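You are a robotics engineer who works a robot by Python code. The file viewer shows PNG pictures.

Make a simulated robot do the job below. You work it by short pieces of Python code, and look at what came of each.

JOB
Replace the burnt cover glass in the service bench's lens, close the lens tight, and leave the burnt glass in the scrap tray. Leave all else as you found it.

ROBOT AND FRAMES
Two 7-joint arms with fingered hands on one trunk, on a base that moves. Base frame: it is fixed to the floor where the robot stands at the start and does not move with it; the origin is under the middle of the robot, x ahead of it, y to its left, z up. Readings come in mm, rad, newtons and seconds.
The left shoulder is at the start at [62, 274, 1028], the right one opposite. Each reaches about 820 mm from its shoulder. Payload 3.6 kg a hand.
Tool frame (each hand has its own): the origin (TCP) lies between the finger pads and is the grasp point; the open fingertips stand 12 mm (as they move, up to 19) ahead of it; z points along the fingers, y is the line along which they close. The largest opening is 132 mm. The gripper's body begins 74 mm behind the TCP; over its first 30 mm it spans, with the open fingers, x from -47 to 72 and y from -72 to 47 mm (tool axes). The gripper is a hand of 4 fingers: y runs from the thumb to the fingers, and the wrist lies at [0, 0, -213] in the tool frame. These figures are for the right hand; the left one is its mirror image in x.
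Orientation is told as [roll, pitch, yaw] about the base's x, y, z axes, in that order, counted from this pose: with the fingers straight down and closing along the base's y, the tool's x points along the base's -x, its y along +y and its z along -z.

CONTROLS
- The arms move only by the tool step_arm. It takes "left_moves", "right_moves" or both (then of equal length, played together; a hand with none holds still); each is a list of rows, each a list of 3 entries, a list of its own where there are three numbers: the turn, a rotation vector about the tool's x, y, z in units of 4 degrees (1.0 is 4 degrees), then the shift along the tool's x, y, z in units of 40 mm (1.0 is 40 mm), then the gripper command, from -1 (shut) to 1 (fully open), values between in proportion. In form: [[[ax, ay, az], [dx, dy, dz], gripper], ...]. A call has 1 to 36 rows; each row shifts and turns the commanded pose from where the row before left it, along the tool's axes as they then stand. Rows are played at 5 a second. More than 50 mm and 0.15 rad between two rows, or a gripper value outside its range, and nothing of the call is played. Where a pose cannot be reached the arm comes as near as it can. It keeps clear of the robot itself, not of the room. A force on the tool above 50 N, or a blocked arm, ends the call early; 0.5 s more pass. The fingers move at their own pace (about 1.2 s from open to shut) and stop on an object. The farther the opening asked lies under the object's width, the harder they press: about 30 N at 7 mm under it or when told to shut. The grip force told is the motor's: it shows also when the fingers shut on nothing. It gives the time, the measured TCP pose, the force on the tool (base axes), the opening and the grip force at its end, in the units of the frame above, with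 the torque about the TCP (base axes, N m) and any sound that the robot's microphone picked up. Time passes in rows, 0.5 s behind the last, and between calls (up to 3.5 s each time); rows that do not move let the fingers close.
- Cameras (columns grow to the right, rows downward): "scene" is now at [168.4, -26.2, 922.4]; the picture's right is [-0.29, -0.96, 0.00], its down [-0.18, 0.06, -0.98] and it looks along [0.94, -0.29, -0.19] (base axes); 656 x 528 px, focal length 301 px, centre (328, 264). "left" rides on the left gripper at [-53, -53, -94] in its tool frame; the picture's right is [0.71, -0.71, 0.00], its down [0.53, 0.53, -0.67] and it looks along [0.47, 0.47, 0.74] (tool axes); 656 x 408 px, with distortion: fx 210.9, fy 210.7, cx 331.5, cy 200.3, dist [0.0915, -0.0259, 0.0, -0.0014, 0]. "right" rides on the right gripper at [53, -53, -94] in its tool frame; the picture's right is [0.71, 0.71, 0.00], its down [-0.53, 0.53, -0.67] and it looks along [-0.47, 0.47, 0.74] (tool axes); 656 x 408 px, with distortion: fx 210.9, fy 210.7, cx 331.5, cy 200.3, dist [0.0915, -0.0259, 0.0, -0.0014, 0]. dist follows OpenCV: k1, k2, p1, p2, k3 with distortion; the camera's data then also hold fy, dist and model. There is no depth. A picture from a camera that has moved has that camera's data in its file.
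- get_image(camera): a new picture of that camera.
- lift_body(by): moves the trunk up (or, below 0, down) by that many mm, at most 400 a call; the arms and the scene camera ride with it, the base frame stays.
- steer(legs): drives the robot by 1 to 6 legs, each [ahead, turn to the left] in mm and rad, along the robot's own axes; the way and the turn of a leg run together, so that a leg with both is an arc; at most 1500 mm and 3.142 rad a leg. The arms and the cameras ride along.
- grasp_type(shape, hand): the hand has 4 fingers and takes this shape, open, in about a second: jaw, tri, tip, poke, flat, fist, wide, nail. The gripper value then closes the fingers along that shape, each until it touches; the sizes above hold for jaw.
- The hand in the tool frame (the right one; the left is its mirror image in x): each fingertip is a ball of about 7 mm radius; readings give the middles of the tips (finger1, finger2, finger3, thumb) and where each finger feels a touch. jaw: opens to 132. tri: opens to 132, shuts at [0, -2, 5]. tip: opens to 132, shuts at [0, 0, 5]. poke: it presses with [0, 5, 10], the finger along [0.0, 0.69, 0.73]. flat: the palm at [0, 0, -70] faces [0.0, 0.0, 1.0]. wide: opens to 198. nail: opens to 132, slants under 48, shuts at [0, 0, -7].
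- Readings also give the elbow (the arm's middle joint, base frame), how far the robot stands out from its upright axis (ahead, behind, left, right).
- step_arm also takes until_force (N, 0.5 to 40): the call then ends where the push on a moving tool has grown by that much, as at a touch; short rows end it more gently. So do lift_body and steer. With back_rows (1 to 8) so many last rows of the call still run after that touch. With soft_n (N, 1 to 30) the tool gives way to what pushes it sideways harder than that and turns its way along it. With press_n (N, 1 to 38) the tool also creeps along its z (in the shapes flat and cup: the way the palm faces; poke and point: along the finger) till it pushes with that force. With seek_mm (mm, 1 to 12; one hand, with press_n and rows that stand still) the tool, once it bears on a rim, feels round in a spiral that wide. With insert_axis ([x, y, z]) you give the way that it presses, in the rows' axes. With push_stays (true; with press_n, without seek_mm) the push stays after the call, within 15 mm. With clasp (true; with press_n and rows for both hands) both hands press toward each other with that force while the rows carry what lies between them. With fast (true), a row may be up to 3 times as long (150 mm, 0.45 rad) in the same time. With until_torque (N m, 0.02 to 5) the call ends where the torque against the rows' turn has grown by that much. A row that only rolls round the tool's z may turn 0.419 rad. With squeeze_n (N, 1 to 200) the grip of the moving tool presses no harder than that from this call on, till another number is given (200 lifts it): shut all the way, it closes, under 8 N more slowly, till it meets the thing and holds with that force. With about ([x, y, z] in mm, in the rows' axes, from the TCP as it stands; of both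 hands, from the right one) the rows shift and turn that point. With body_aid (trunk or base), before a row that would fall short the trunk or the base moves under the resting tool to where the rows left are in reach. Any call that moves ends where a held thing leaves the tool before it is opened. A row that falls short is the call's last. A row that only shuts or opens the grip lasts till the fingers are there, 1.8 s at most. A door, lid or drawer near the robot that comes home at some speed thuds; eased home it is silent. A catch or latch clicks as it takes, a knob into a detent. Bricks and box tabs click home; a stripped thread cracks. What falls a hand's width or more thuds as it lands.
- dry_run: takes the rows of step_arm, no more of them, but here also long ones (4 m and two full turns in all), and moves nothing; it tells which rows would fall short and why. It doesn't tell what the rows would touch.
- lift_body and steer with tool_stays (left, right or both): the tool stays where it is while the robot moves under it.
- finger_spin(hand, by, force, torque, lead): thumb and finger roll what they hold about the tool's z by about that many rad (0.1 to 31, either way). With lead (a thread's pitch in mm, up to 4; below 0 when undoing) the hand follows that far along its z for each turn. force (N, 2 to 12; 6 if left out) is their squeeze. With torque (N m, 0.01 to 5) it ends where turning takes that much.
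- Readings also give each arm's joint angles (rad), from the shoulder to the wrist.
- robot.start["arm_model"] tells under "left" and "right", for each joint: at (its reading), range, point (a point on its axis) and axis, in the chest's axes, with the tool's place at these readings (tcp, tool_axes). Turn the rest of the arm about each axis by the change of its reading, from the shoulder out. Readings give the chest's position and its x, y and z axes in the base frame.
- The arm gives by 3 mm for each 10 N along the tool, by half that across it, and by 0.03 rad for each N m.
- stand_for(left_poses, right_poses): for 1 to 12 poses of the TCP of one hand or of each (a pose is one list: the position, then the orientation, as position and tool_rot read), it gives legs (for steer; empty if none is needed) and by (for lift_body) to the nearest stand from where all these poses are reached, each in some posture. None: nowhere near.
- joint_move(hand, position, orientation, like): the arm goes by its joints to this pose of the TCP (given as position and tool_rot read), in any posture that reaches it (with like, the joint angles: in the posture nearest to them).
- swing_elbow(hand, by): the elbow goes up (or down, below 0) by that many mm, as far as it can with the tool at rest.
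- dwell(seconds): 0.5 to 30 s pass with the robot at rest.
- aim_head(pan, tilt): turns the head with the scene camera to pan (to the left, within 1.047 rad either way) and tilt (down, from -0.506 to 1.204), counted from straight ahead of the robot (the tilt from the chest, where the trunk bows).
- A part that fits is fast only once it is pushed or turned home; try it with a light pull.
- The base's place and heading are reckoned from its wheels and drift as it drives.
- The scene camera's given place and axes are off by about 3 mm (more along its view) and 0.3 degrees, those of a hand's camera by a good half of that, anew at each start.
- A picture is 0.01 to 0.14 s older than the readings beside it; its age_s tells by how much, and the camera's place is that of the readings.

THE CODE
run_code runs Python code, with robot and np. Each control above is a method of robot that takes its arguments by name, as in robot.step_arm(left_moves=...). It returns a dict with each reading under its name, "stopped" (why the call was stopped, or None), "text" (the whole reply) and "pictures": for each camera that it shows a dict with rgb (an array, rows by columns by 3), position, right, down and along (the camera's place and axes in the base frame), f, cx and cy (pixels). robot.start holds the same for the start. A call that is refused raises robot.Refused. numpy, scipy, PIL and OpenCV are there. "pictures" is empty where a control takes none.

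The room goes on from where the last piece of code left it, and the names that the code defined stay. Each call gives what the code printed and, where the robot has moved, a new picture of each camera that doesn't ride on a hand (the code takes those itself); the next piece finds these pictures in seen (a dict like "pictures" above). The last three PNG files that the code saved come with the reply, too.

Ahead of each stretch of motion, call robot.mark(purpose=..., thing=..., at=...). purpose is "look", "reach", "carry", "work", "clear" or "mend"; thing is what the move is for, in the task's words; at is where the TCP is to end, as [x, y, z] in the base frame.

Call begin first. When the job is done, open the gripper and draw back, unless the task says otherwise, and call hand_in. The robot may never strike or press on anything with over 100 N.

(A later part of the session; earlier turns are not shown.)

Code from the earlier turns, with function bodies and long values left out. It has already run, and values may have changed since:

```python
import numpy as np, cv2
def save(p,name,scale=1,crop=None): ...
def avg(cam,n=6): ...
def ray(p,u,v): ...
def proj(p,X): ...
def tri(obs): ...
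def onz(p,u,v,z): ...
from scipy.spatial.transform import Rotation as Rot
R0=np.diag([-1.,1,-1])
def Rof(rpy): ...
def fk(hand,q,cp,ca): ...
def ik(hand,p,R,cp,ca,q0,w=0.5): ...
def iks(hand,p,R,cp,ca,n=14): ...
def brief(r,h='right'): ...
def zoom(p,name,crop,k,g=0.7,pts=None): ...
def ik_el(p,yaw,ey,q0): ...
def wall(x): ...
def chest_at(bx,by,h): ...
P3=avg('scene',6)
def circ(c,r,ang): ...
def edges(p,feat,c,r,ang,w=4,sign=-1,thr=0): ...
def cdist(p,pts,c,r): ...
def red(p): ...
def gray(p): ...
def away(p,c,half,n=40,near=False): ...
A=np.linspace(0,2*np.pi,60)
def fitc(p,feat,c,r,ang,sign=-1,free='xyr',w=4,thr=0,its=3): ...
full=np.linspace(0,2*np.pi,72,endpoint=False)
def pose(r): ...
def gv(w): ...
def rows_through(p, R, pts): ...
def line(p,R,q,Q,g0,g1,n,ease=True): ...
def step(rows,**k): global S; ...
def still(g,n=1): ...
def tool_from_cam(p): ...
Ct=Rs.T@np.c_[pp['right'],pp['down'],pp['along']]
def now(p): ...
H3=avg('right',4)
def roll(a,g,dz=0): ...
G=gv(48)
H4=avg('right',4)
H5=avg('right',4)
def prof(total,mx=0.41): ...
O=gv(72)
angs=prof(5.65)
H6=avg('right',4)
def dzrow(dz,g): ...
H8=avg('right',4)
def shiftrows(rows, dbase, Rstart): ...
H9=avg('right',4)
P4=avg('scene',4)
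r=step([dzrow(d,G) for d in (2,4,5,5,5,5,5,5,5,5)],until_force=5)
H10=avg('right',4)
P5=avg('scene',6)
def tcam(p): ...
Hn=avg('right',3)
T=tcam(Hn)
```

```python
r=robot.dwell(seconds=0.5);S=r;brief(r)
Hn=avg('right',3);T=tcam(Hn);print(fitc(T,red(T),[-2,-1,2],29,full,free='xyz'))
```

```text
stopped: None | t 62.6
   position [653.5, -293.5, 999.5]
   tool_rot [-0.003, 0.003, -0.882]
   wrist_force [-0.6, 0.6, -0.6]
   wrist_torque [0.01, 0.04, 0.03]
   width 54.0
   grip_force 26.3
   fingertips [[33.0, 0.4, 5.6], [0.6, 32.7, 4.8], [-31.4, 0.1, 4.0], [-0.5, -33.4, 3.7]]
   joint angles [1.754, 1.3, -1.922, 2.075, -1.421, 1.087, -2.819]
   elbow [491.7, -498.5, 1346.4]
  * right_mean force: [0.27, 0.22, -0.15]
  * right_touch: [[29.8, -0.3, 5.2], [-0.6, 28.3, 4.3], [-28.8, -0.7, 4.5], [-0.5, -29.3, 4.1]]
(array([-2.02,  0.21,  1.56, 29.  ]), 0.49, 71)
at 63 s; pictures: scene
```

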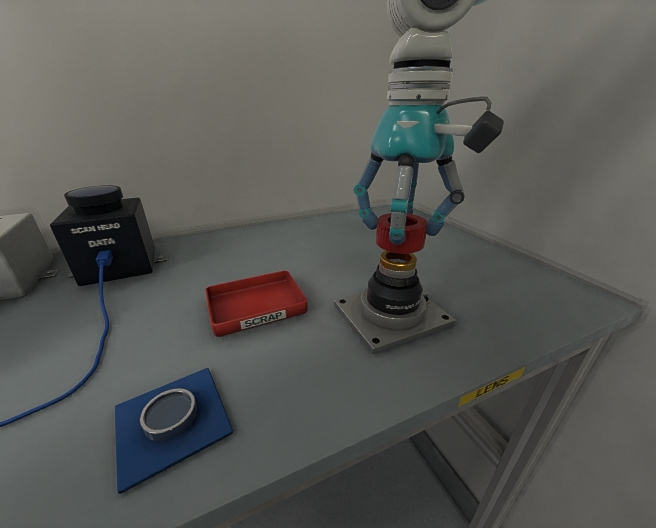

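```python
from scipy.interpolate import PchipInterpolator
def path(p,R,wps,yaw1,g0,g1,v=32,gspan=(0,0.7),yspan=(0,1),nmin=3):
    W=np.array([p]+[np.array(w,float) for w in wps]);d=np.r_[0,np.cumsum(np.linalg.norm(np.diff(W,axis=0),axis=1))]
    f=PchipInterpolator(d/d[-1],W,axis=0)
    y0=Rot.from_matrix(R@R0).as_euler('xyz');dy=(yaw1-y0[2]+np.pi)%(2*np.pi)-np.pi
    n=max(nmin,int(np.ceil(d[-1]/v*1.15)),int(np.ceil(abs(dy)/0.14*1.3/(yspan[1]-yspan[0]))));out=[]
    cl=lambda a,s:float(np.clip((a-s[0])/(s[1]-s[0]),0,1))
    for i in range(1,n+1):
        a=i/n;a=0.5*a+0.5*(0.5-0.5*np.cos(np.pi*a))
        out.append((f(a),Rof([y0[0]*(1-a),y0[1]*(1-a),y0[2]+dy*cl(a,yspan)]),g0+(g1-g0)*cl(a,gspan)))
    return rows_through(p,R,out)
p,R=pose(S);p=np.array([654.6,-294,999.6])
robot.mark(purpose='carry',thing='lens cap',at=[615,-140,890])
rows=path(p,R,[[642,-240,1002],[620,-160,965],[615,-140,902]],-0.88,G,G,v=25)
brief(step(rows))
Hn=avg('right',3);T=tcam(Hn);print(fitc(T,red(T),[-2,-1,2],29,full,free='xyz'))
r=step([dzrow(-d,G) for d in (4,3,2,2,2,2,2,2)],until_force=3);brief(r)
H11=avg('right',3);T=tcam(H11);print(fitc(T,red(T),[-2,-1,2],29,full,free='xyz'),now(H11))
P6=avg('scene',8);zoom(P6,'b.png',(355,230,445,320),11)
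```

```text
stopped: None | t 65.1
   position [615.3, -138.4, 904.1]
   tool_rot [0.006, -0.002, -0.887]
   wrist_force [0.6, 0.4, 0.2]
   wrist_torque [0.0, 0.0, 0.05]
   width 54.4
   grip_force 26.4
   fingertips [[33.0, 0.4, 5.6], [0.6, 32.7, 4.8], [-31.4, 0.1, 4.0], [-0.5, -33.4, 3.7]]
   joint angles [1.644, 0.754, -1.937, 2.053, -1.703, 0.942, -2.203]
   elbow [594.0, -373.2, 1288.5]
  * right_touch: [[29.4, 0.6, 5.1], [0.5, 28.8, 5.4], [-29.4, -0.3, 4.5], [-0.6, -28.6, 3.7]]
  * right joints allow a turn about the tool's z of: [5.236, -0.698]
(array([-1.74,  0.47,  1.39, 29.  ]), 0.46, 72)
stopped: stopped in row 8 (right hand): the force on the tool changed by as much as was asked; the commanded pose now lies on the row's line, as far along as the tool got | t 67.2
   position [615.4, -138.6, 887.1]
   tool_rot [0.006, -0.002, -0.885]
   wrist_force [0.3, 0.3, 0.2]
   wrist_torque [-0.01, 0.04, 0.01]
   width 54.4
   grip_force 26.5
   fingertips [[32.5, -0.8, 3.8], [-0.7, 32.1, 3.7], [-31.4, 0.1, 4.0], [-0.5, -33.4, 3.7]]
   joint angles [1.613, 0.733, -1.948, 2.026, -1.735, 0.93, -2.197]
   elbow [597.5, -368.3, 1275.6]
  * right_touch: [[28.8, 0.2, 4.0], [0.2, 28.5, 3.7], [-28.4, 0.5, 4.4], [0.9, -29.3, 3.4]]
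  * right joints allow a turn about the tool's z of: [5.585, -0.698]
  * stopped in row 8 (right hand): the force on the tool changed by as much as was asked; the commanded pose now lies on the row's line, as far along as the tool got
(array([-1.56,  0.53,  1.36, 29.  ]), 0.42, 72) (array([ 615.74, -139.77,  886.5 ]), [0.0067, 0.001, -0.8864])
at 67 s; pictures: scene, b.png
```

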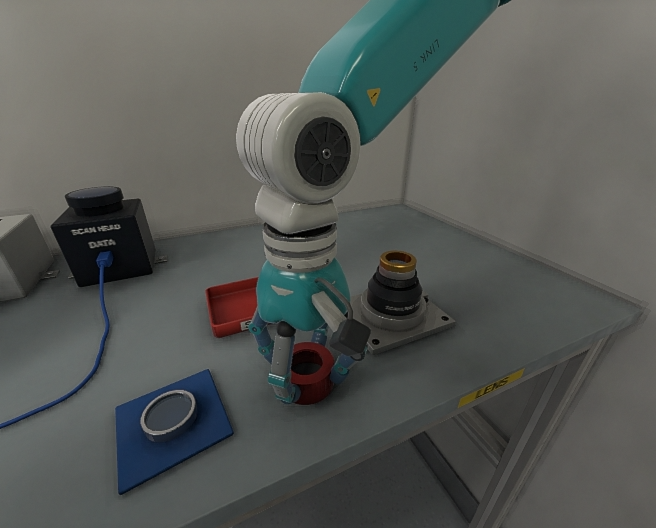

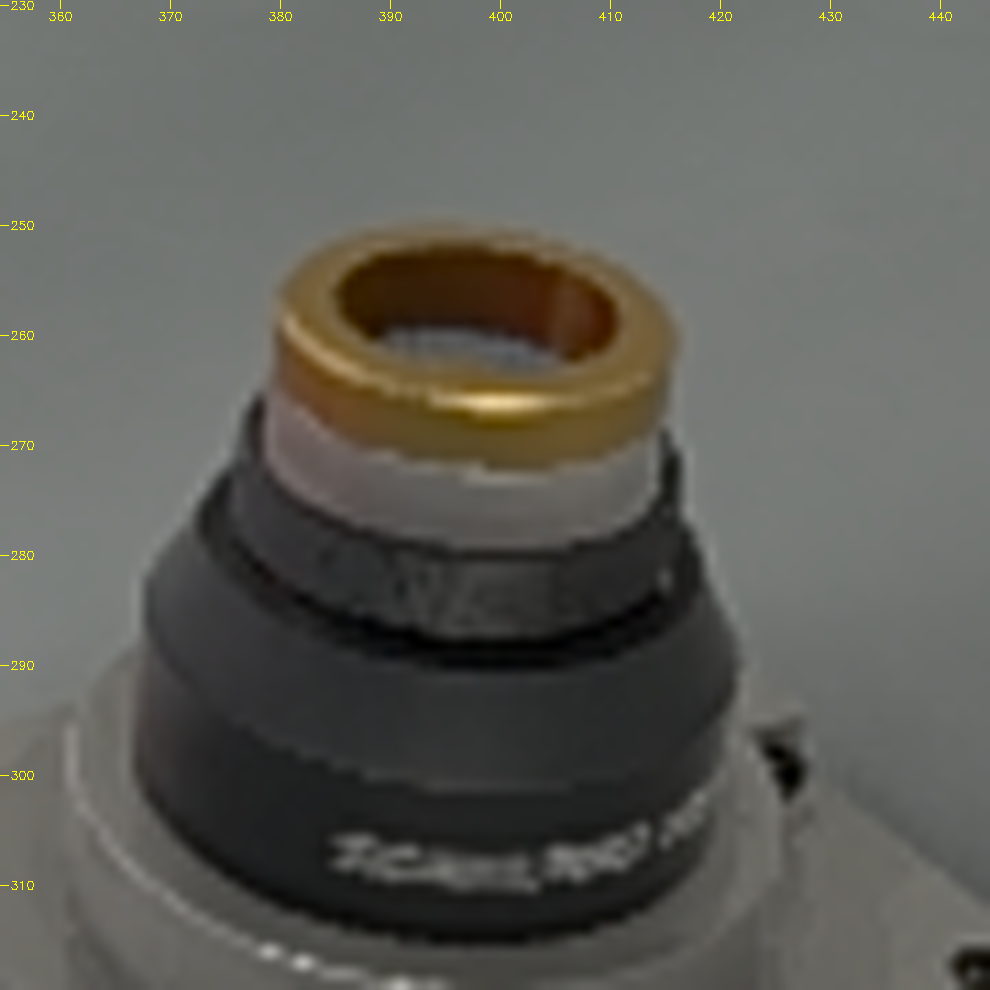

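```python
def yellow(p):
    im=np.array(p['rgb'],float);return (im[...,0]+im[...,1])/2-im[...,2]
# reference: rim of the clamp collar in P3 and P6, to tie the scene pictures together
cS=np.array([657.3,-293.6])
for P in (P3,P5,P6):
    print(P['position'],fitc(P,gray(P),[*cS,888],35.5,away(P,cS,1.3,near=True),sign=1,free='xy'))
P=P6
print('ring top',fitc(P,yellow(P),[*cS,952],22.5,away(P,cS,1.7),free='xyr'))
for z in (950,952,954):print('ring bore',fitc(P,gray(P),[*cS,z],16,away(P,cS,1.9),sign=1,free='xyr'))
print('ring bottom',fitc(P,yellow(P),[*cS,943],22.5,away(P,cS,1.2,near=True),free='z'))
print('glass bottom',fitc(P,gray(P),[*cS,934],22.5,away(P,cS,1.2,near=True),free='z'))
print('neck bottom',fitc(P,gray(P),[*cS,925],25,away(P,cS,1.0,near=True),free='z'))
pts=np.vstack([proj(P,circ([*cS,z],r_,A)) for z,r_ in ((952.5,22.5),(943,22.5),(933.5,22.5),(933.5,25))])
zoom(P6,'b.png',(355,230,445,320),11,pts=pts)
cg=np.array([643,-6,876.])
print('new glass',fitc(P,gray(P),cg,23,full,free='xyr'),fitc(P,gray(P),cg,19.5,full,sign=1,free='xyr'))
zoom(P6,'a.png',(125,375,215,455),11)
```

```text
[ 412.7  -39.9 1128.3] (array([ 657.41, -293.69,  888.  ,   35.5 ]), 0.13, 40)
[ 412.5  -40.  1127.7] (array([ 657.33, -293.71,  888.  ,   35.5 ]), 0.14, 40)
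[ 412.4  -40.1 1129.6] (array([ 657.16, -293.71,  888.  ,   35.5 ]), 0.14, 40)
ring top (array([ 658.27, -294.71,  952.  ,   22.16]), 0.16, 40)
ring bore (array([ 661.56, -298.09,  950.  ,   16.38]), 0.16, 40)
ring bore (array([ 658.78, -295.23,  952.  ,   16.2 ]), 0.16, 40)
ring bore (array([ 656.02, -292.35,  954.  ,   16.02]), 0.16, 40)
ring bottom (array([ 657.3 , -293.6 ,  944.45,   22.5 ]), 0.11, 40)
glass bottom (array([ 657.3 , -293.6 ,  933.74,   22.5 ]), 0.3, 40)
neck bottom (array([ 657.3 , -293.6 ,  923.77,   25.  ]), 0.15, 40)
new glass (array([644.17,  -7.49, 876.  ,  22.98]), 0.2, 72) (array([644.35,  -7.46, 876.  ,  20.  ]), 0.38, 72)
at 67 s; pictures: b.png, a.png
```

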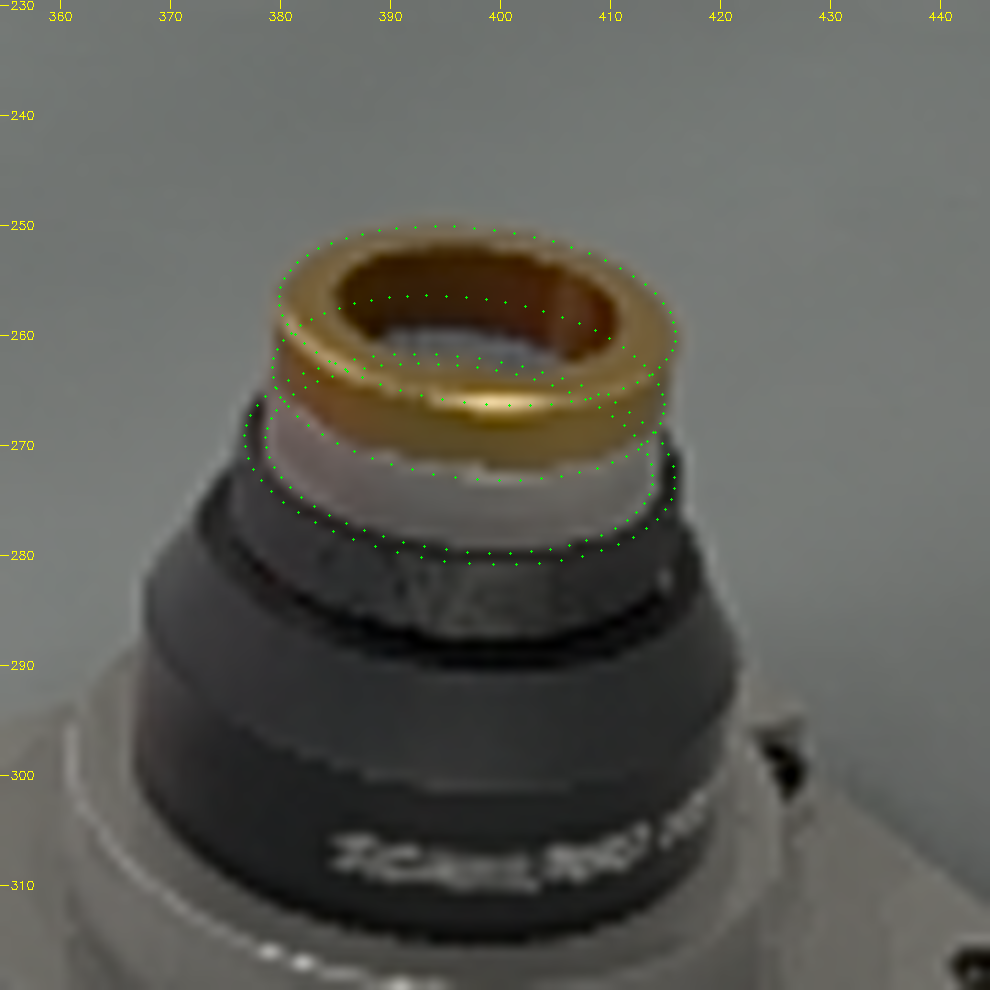

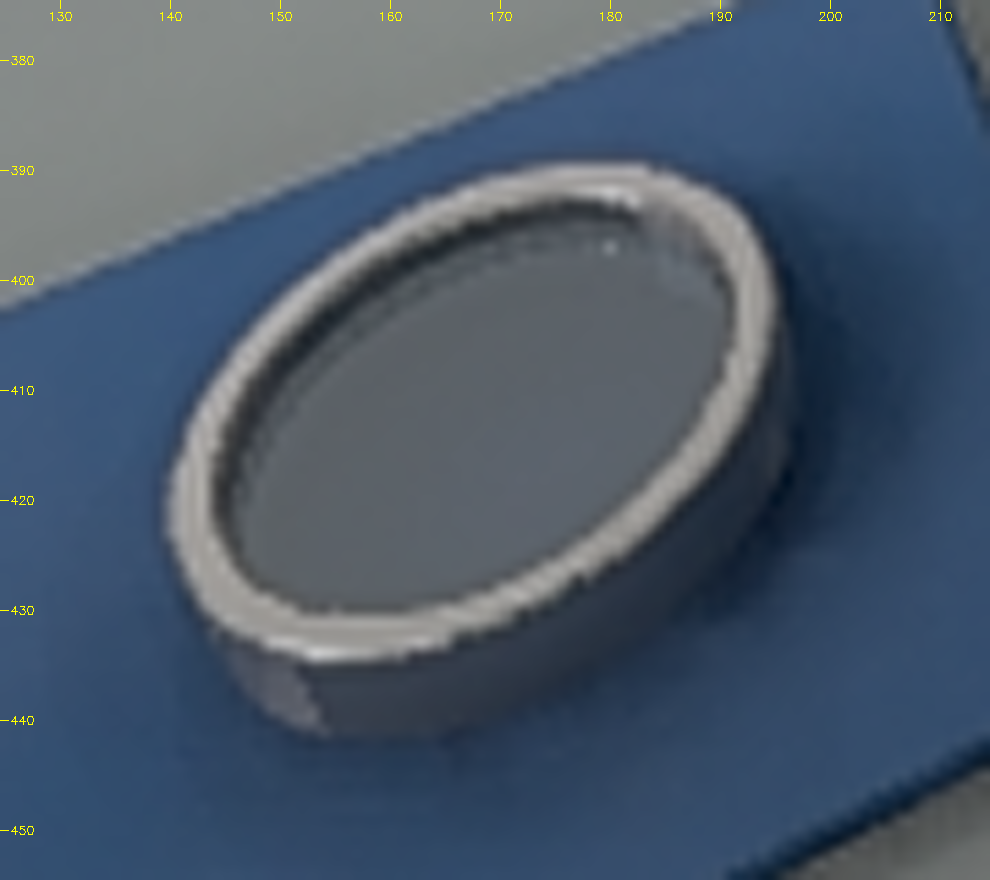

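```python
CAPXY=np.array([615.4,-138.8])
robot.mark(purpose='clear',thing='lens cap',at=[617,-142,930])
p,R=pose(S)
O=gv(74)
r=step(still(O,1)+[dzrow(d,O) for d in (8,16)])
robot.mark(purpose='reach',thing='brass ring',at=[654.5,-294.3,978])
p,R=pose(S)
rows=path(p,R,[[620,-160,960],[640,-240,995],[654.5,-294.3,978]],-3.14,O,gv(62),v=30,yspan=(0.05,1))
print(len(rows));brief(step(rows))
H12=avg('right',4); save(H12,'r.png',2);print(now(H12))
P7=avg('scene',6);zoom(P7,'b.png',(345,200,455,320),8)
```

```text
23
stopped: None | t 74.1
   position [656.4, -294.8, 979.7]
   tool_rot [-0.003, -0.004, -3.137]
   wrist_force [0.5, -0.4, 0.3]
   wrist_torque [0.03, -0.02, 0.0]
   width 61.5
   grip_force 0.1
   fingertips [[38.5, -0.3, 5.5], [-0.4, 37.7, 4.7], [-37.7, -0.2, 5.9], [0.2, -37.9, 4.5]]
   joint angles [1.759, 1.257, -2.005, 2.054, -1.445, 1.009, -0.559]
   elbow [505.5, -489.4, 1347.2]
  * right joints allow a turn about the tool's z of: [3.665, -2.443]
(array([ 657.71, -295.24,  978.77]), [0.0001, -0.0013, -3.1393])
at 74 s; pictures: scene, r.png, b.png
```

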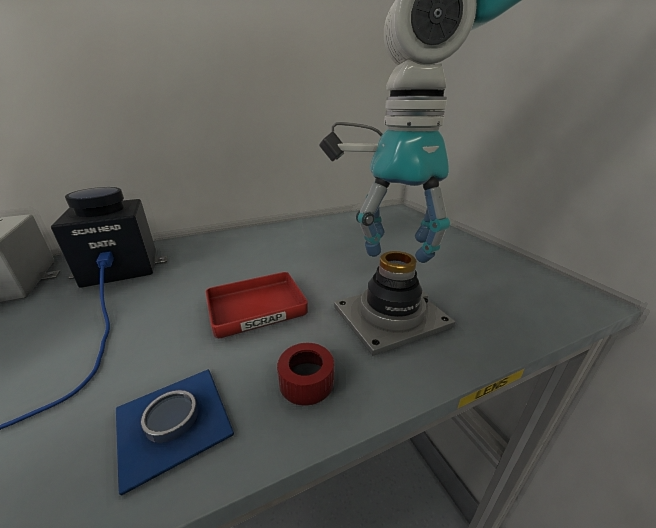

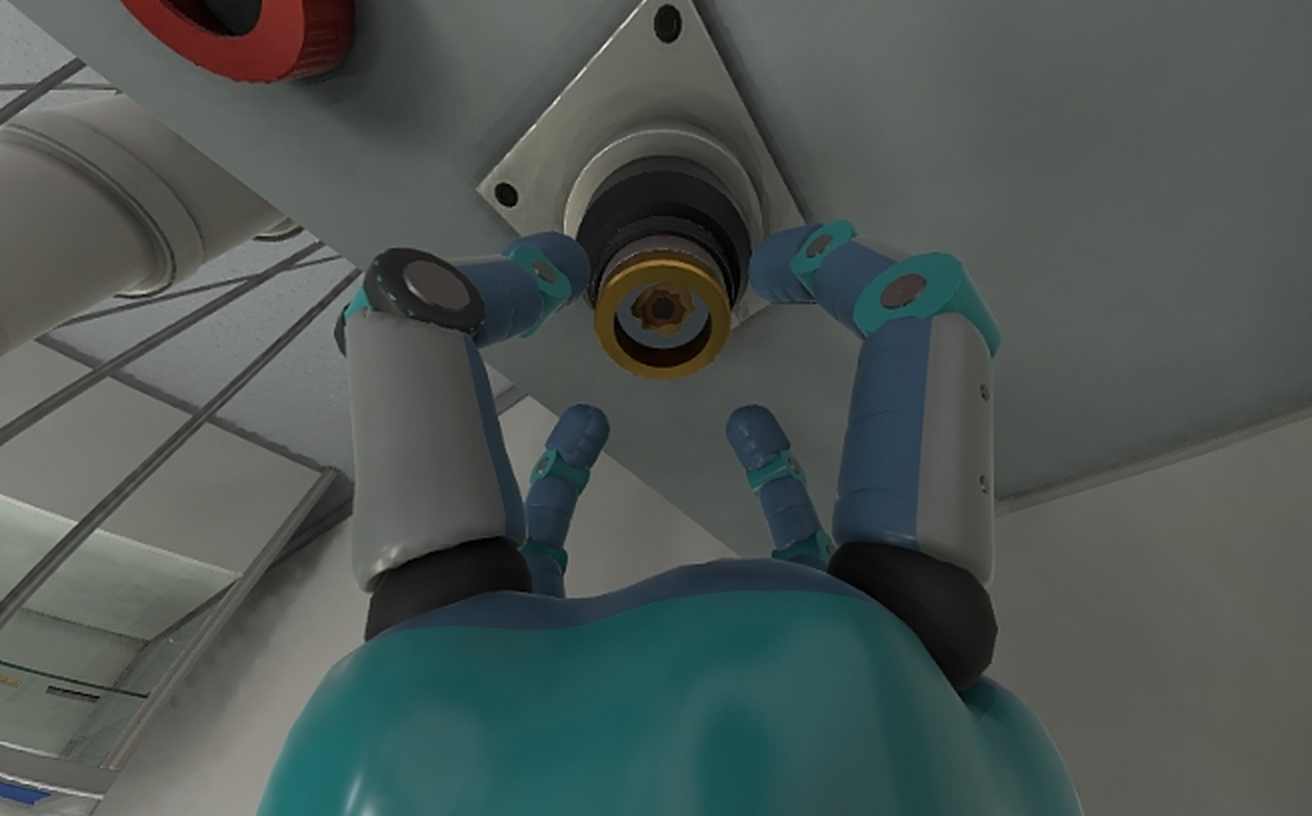

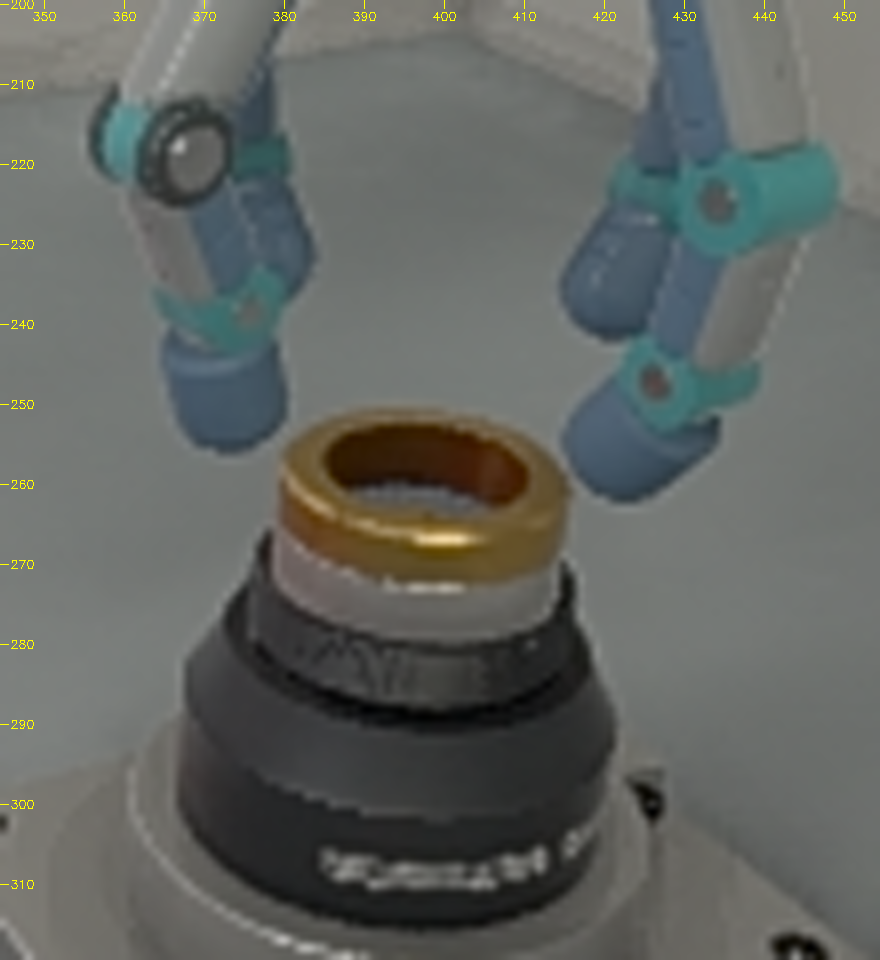

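```python
T=tcam(H12)
print('ring outer',fitc(T,yellow(T),[0,0,-27],22.5,away(T,[0,0],1.9),free='xyz'))
print('ring bore',fitc(T,gray(T),[0,0,-27],16.1,away(T,[0,0],1.6),sign=1,free='xyz'))
def ballpts(p,X,rad):
    o=np.array(p['position']);d=X-o;d/=np.linalg.norm(d);u=np.cross(d,[0,0,1.]);u/=np.linalg.norm(u);v=np.cross(d,u)
    a=np.linspace(0,2*np.pi,24,endpoint=False);return proj(p,X+rad*(np.cos(a)[:,None]*u+np.sin(a)[:,None]*v))
tips=np.array([[37.9,0,5],[0,37.9,5],[-37.9,0,5],[0,-37.9,5]])
pts=np.vstack([ballpts(T,R0@t+[-1.5,0.3,0],7) for t in tips])
zoom(H12,'a.png',(245,100,425,240),6,pts=pts)
p,R=pose(S)
pts=np.vstack([ballpts(P7,p+R@t+[2.5,1.3,0],7) for t in tips])
zoom(P7,'b.png',(355,215,445,290),11,pts=pts)
```

```text
ring outer (array([  0.41,  -0.3 , -26.64,  22.5 ]), 0.11, 40)
ring bore (array([  0.6 ,  -0.09, -25.68,  16.1 ]), 0.12, 40)
at 74 s; pictures: a.png, b.png
```

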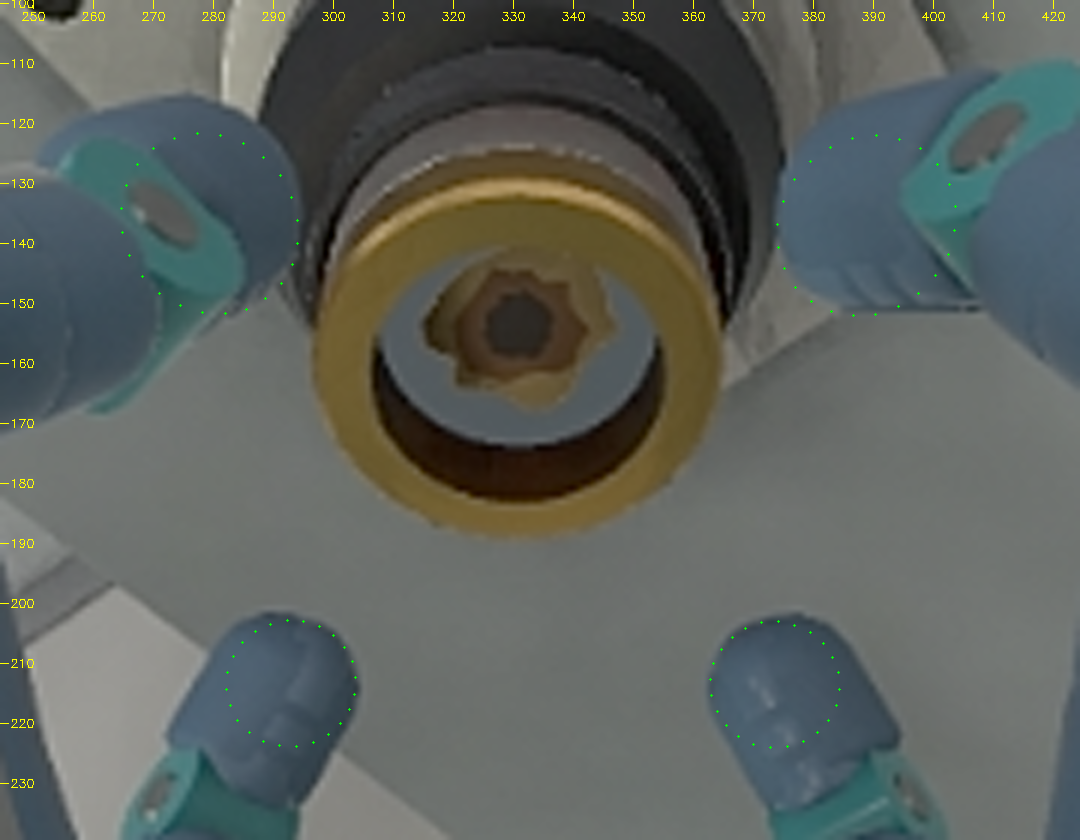

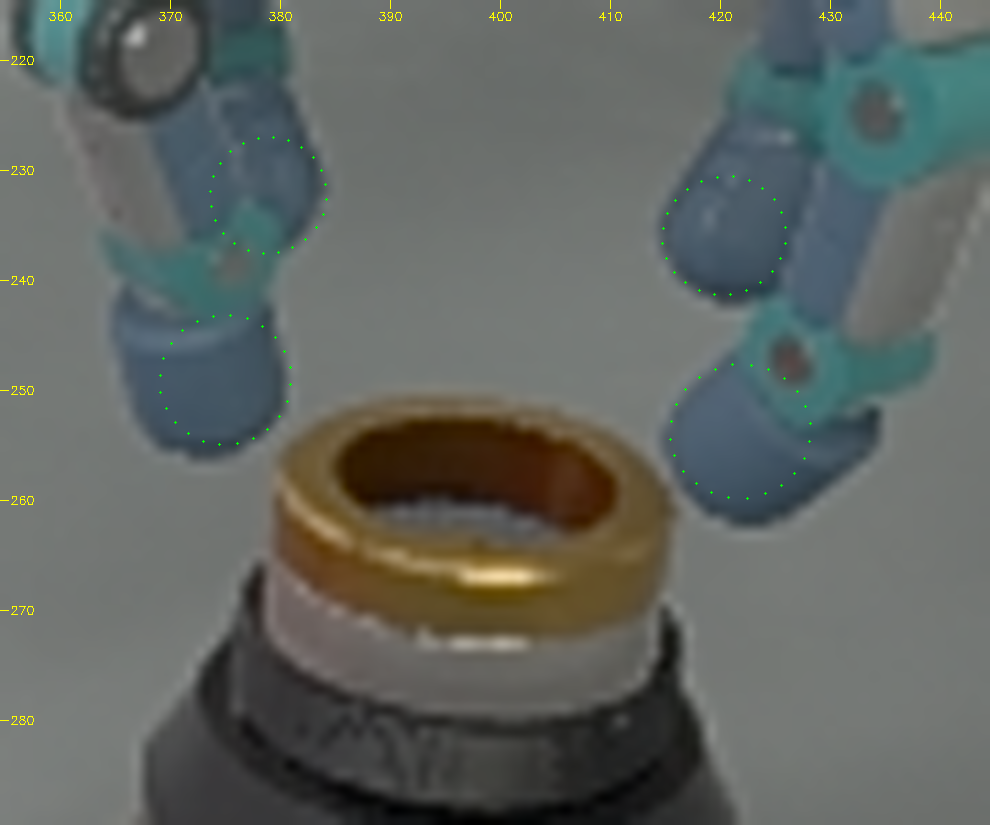

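```python
BIAS=np.array([-1.5,0.3,0])
robot.mark(purpose='reach',thing='brass ring',at=[654.4,-294.3,954.4])
p,R=pose(S)
rows=rows_through(p,R,line(p,R,p+[-2.0,0.5,-25.2],R,gv(62),gv(58),4))
GR=gv(34)
r=step(rows+still(gv(58),1)+still(GR,1),squeeze_n=7);brief(r)
H13=avg('right',4);T=tcam(H13)
print('ring outer',fitc(T,yellow(T),[-1.5,0,-1],22.5,away(T,[0,0],1.9),free='xyz'))
print('ring bore',fitc(T,gray(T),[-1.5,0,-1],16.1,away(T,[0,0],1.6),sign=1,free='xyz'))
zoom(H13,'a.png',(245,100,425,240),6)
P8=avg('scene',6);zoom(P8,'b.png',(355,225,445,300),11)
```

```text
stopped: None | t 76.0
   position [653.4, -295.3, 954.3]
   tool_rot [-0.003, -0.004, -3.135]
   wrist_force [-0.3, -0.1, 0.0]
   wrist_torque [0.0, 0.0, 0.01]
   width 41.4
   grip_force 6.7
   fingertips [[27.6, -0.1, 5.1], [0.4, 26.8, 4.3], [-26.1, 0.8, 5.4], [-0.4, -25.5, 4.8]]
   joint angles [1.705, 1.229, -2.018, 2.047, -1.504, 0.963, -0.529]
   elbow [510.1, -487.3, 1332.6]
  * right_mean force: [-0.07, -0.06, 0.26]
  * right_touch: [[22.3, -0.1, 4.9], [0.2, 22.8, 4.4], [-21.9, -0.3, 4.9], [-0.4, -22.2, 4.7]]
  * right joints allow a turn about the tool's z of: [3.491, -2.443]
ring outer (array([-2.11,  0.35, -1.85, 22.5 ]), 0.19, 40)
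ring bore (array([-2.23,  0.24, -0.56, 16.1 ]), 0.12, 40)
at 76 s; pictures: scene, a.png, b.png
```

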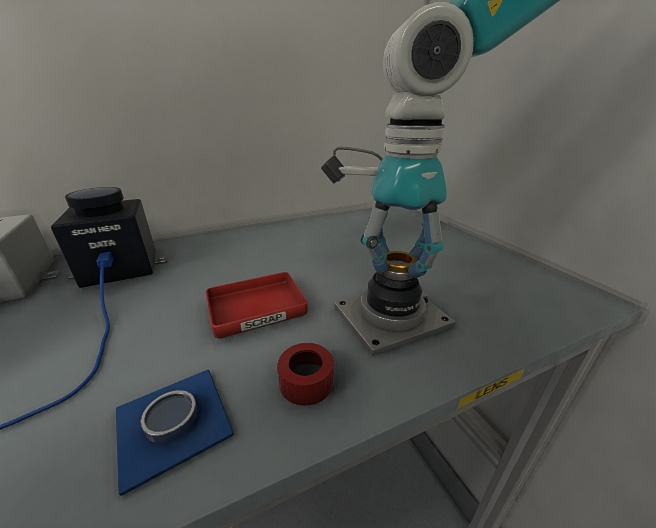

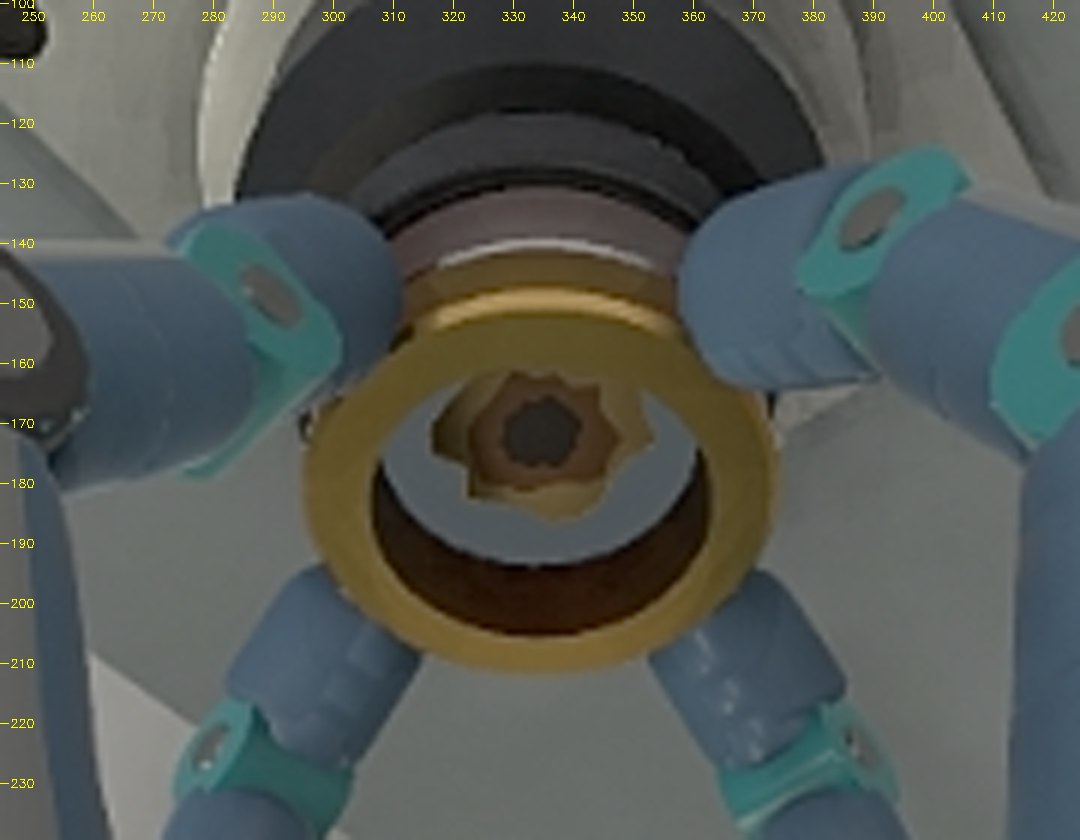

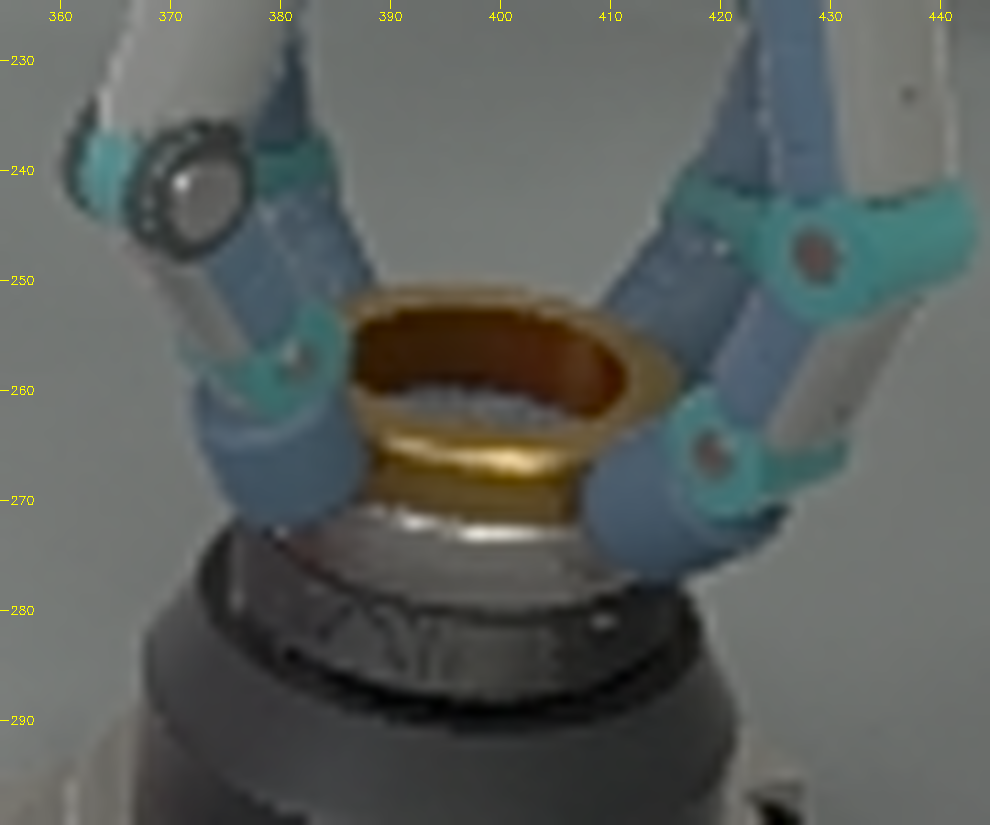

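```python
robot.mark(purpose='carry',thing='brass ring',at=[654.4,-294.5,978])
r=step([dzrow(d,GR) for d in (2,4,6,7,5)]);brief(r)
H14=avg('right',4);T=tcam(H14)
print('ring outer',fitc(T,yellow(T),[-1.5,0,-1],22.5,away(T,[0,0],1.9),free='xyz'))
print('ring bore',fitc(T,gray(T),[-1.5,0,-1],16.1,away(T,[0,0],1.6),sign=1,free='xyz'))
zoom(H14,'a.png',(245,80,425,240),6)
P9=avg('scene',6);zoom(P9,'b.png',(355,215,445,300),11)
```

```text
stopped: None | t 77.4
   position [654.1, -295.5, 977.9]
   tool_rot [-0.003, -0.004, -3.135]
   wrist_force [-0.6, 0.8, -0.3]
   wrist_torque [0.0, 0.01, 0.01]
   width 41.2
   grip_force 6.9
   fingertips [[27.6, -0.1, 5.1], [0.4, 26.8, 4.3], [-26.1, 0.8, 5.4], [-0.4, -25.5, 4.8]]
   joint angles [1.745, 1.264, -1.995, 2.066, -1.459, 1.012, -0.552]
   elbow [501.1, -490.0, 1341.8]
  * right_touch: [[23.5, 0.5, 5.2], [0.1, 22.9, 5.0], [-21.6, 1.3, 4.7], [0.2, -21.1, 5.0]]
  * right joints allow a turn about the tool's z of: [3.665, -2.443]
ring outer (array([-2.11,  0.3 , -1.82, 22.5 ]), 0.18, 40)
ring bore (array([-1.54,  0.81, -1.4 , 16.1 ]), 0.12, 40)
at 77 s; pictures: scene, a.png, b.png
```

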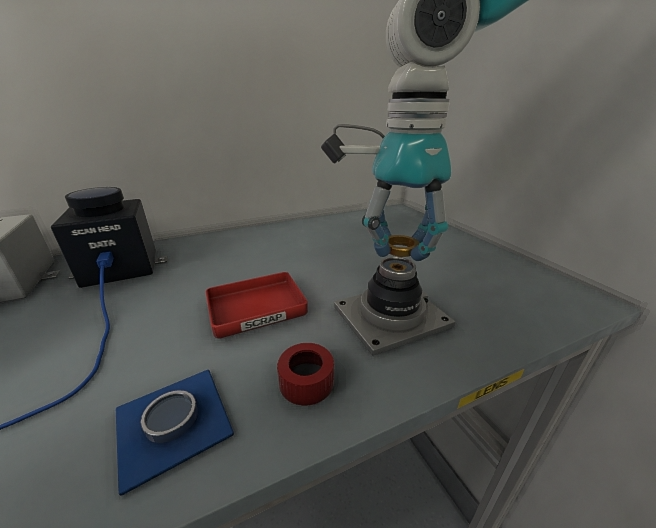

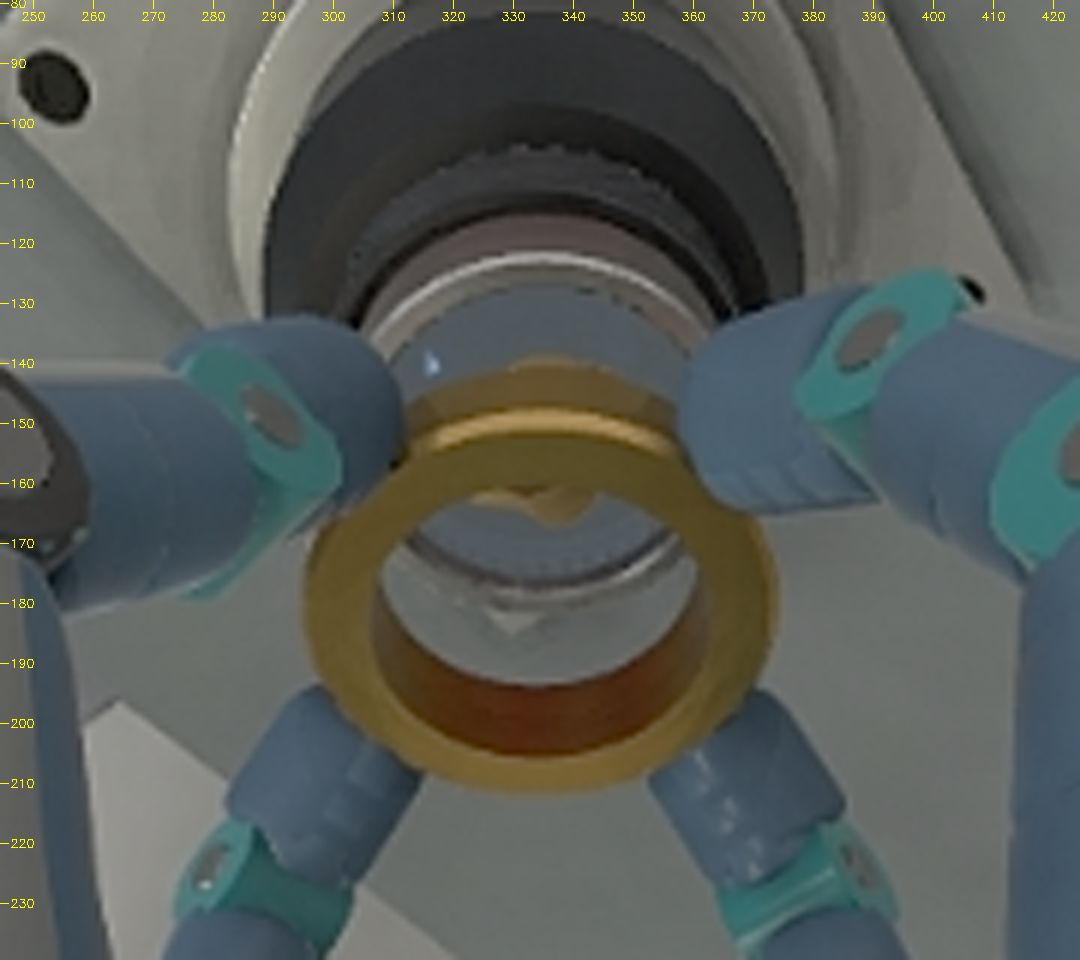

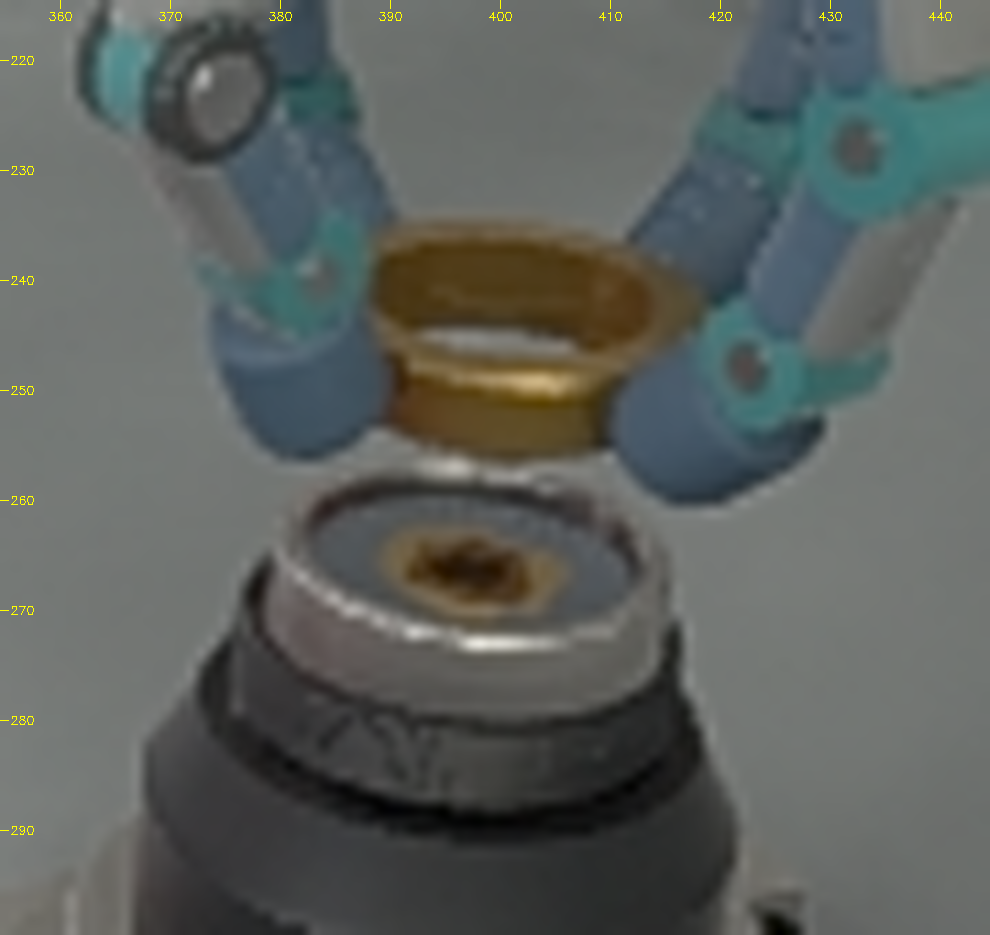

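```python
robot.mark(purpose='carry',thing='brass ring',at=[790,-305,872])
p,R=pose(S)
rows=path(p,R,[[710,-299,978],[775,-304,935],[790,-305,882]],-3.14,GR,GR,v=28)
brief(step(rows))
r=step([dzrow(-d,GR) for d in (3,2,2,2,2,2,2,2)],until_force=3);brief(r)
H15=avg('right',4);T=tcam(H15)
print('ring outer',fitc(T,yellow(T),[-1.5,0,-1],22.5,away(T,[0,0],1.9),free='xyz'))
save(H15,'r.png',2)
P10=avg('scene',8);zoom(P10,'b.png',(355,215,445,300),11)
```

```text
stopped: None | t 79.5
   position [791.5, -305.5, 883.8]
   tool_rot [0.005, 0.004, 3.14]
   wrist_force [1.5, -0.1, -1.1]
   wrist_torque [-0.03, -0.04, 0.0]
   width 41.2
   grip_force 6.4
   fingertips [[27.6, -0.1, 5.1], [0.4, 26.8, 4.3], [-26.1, 0.8, 5.4], [-0.4, -25.5, 4.8]]
   joint angles [1.484, 0.887, -1.915, 1.319, -1.295, 0.977, -0.944]
   elbow [574.7, -423.7, 1253.3]
  * right_touch: [[22.7, -0.1, 5.1], [0.8, 22.8, 5.9], [-22.7, 0.7, 4.7], [-0.2, -21.8, 5.1]]
  * right joints allow a turn about the tool's z of: [4.189, -2.094]
stopped: stopped in row 7 (right hand): the force on the tool changed by as much as was asked; the commanded pose now lies on the row's line, as far along as the tool got | t 81.3
   position [791.3, -303.7, 872.8]
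   tool_rot [0.005, 0.004, 3.14]
   wrist_force [-0.3, 0.5, 0.0]
   wrist_torque [-0.01, -0.03, -0.02]
   width 41.3
   grip_force 7.3
   fingertips [[27.6, -0.1, 5.1], [0.4, 26.8, 4.3], [-26.1, 0.8, 5.4], [-0.4, -25.5, 4.8]]
   joint angles [1.463, 0.871, -1.913, 1.3, -1.302, 0.963, -0.946]
   elbow [575.5, -420.4, 1242.7]
  * right_touch: [[22.3, -0.6, 4.7], [0.1, 23.1, 4.7], [-22.4, 0.4, 4.4], [0.3, -22.1, 5.3]]
  * right joints allow a turn about the tool's z of: [4.189, -2.094]
  * stopped in row 7 (right hand): the force on the tool changed by as much as was asked; the commanded pose now lies on the row's line, as far along as the tool got
ring outer (array([-2.14,  0.37, -1.65, 22.5 ]), 0.21, 40)
at 81 s; pictures: scene, r.png, b.png
```

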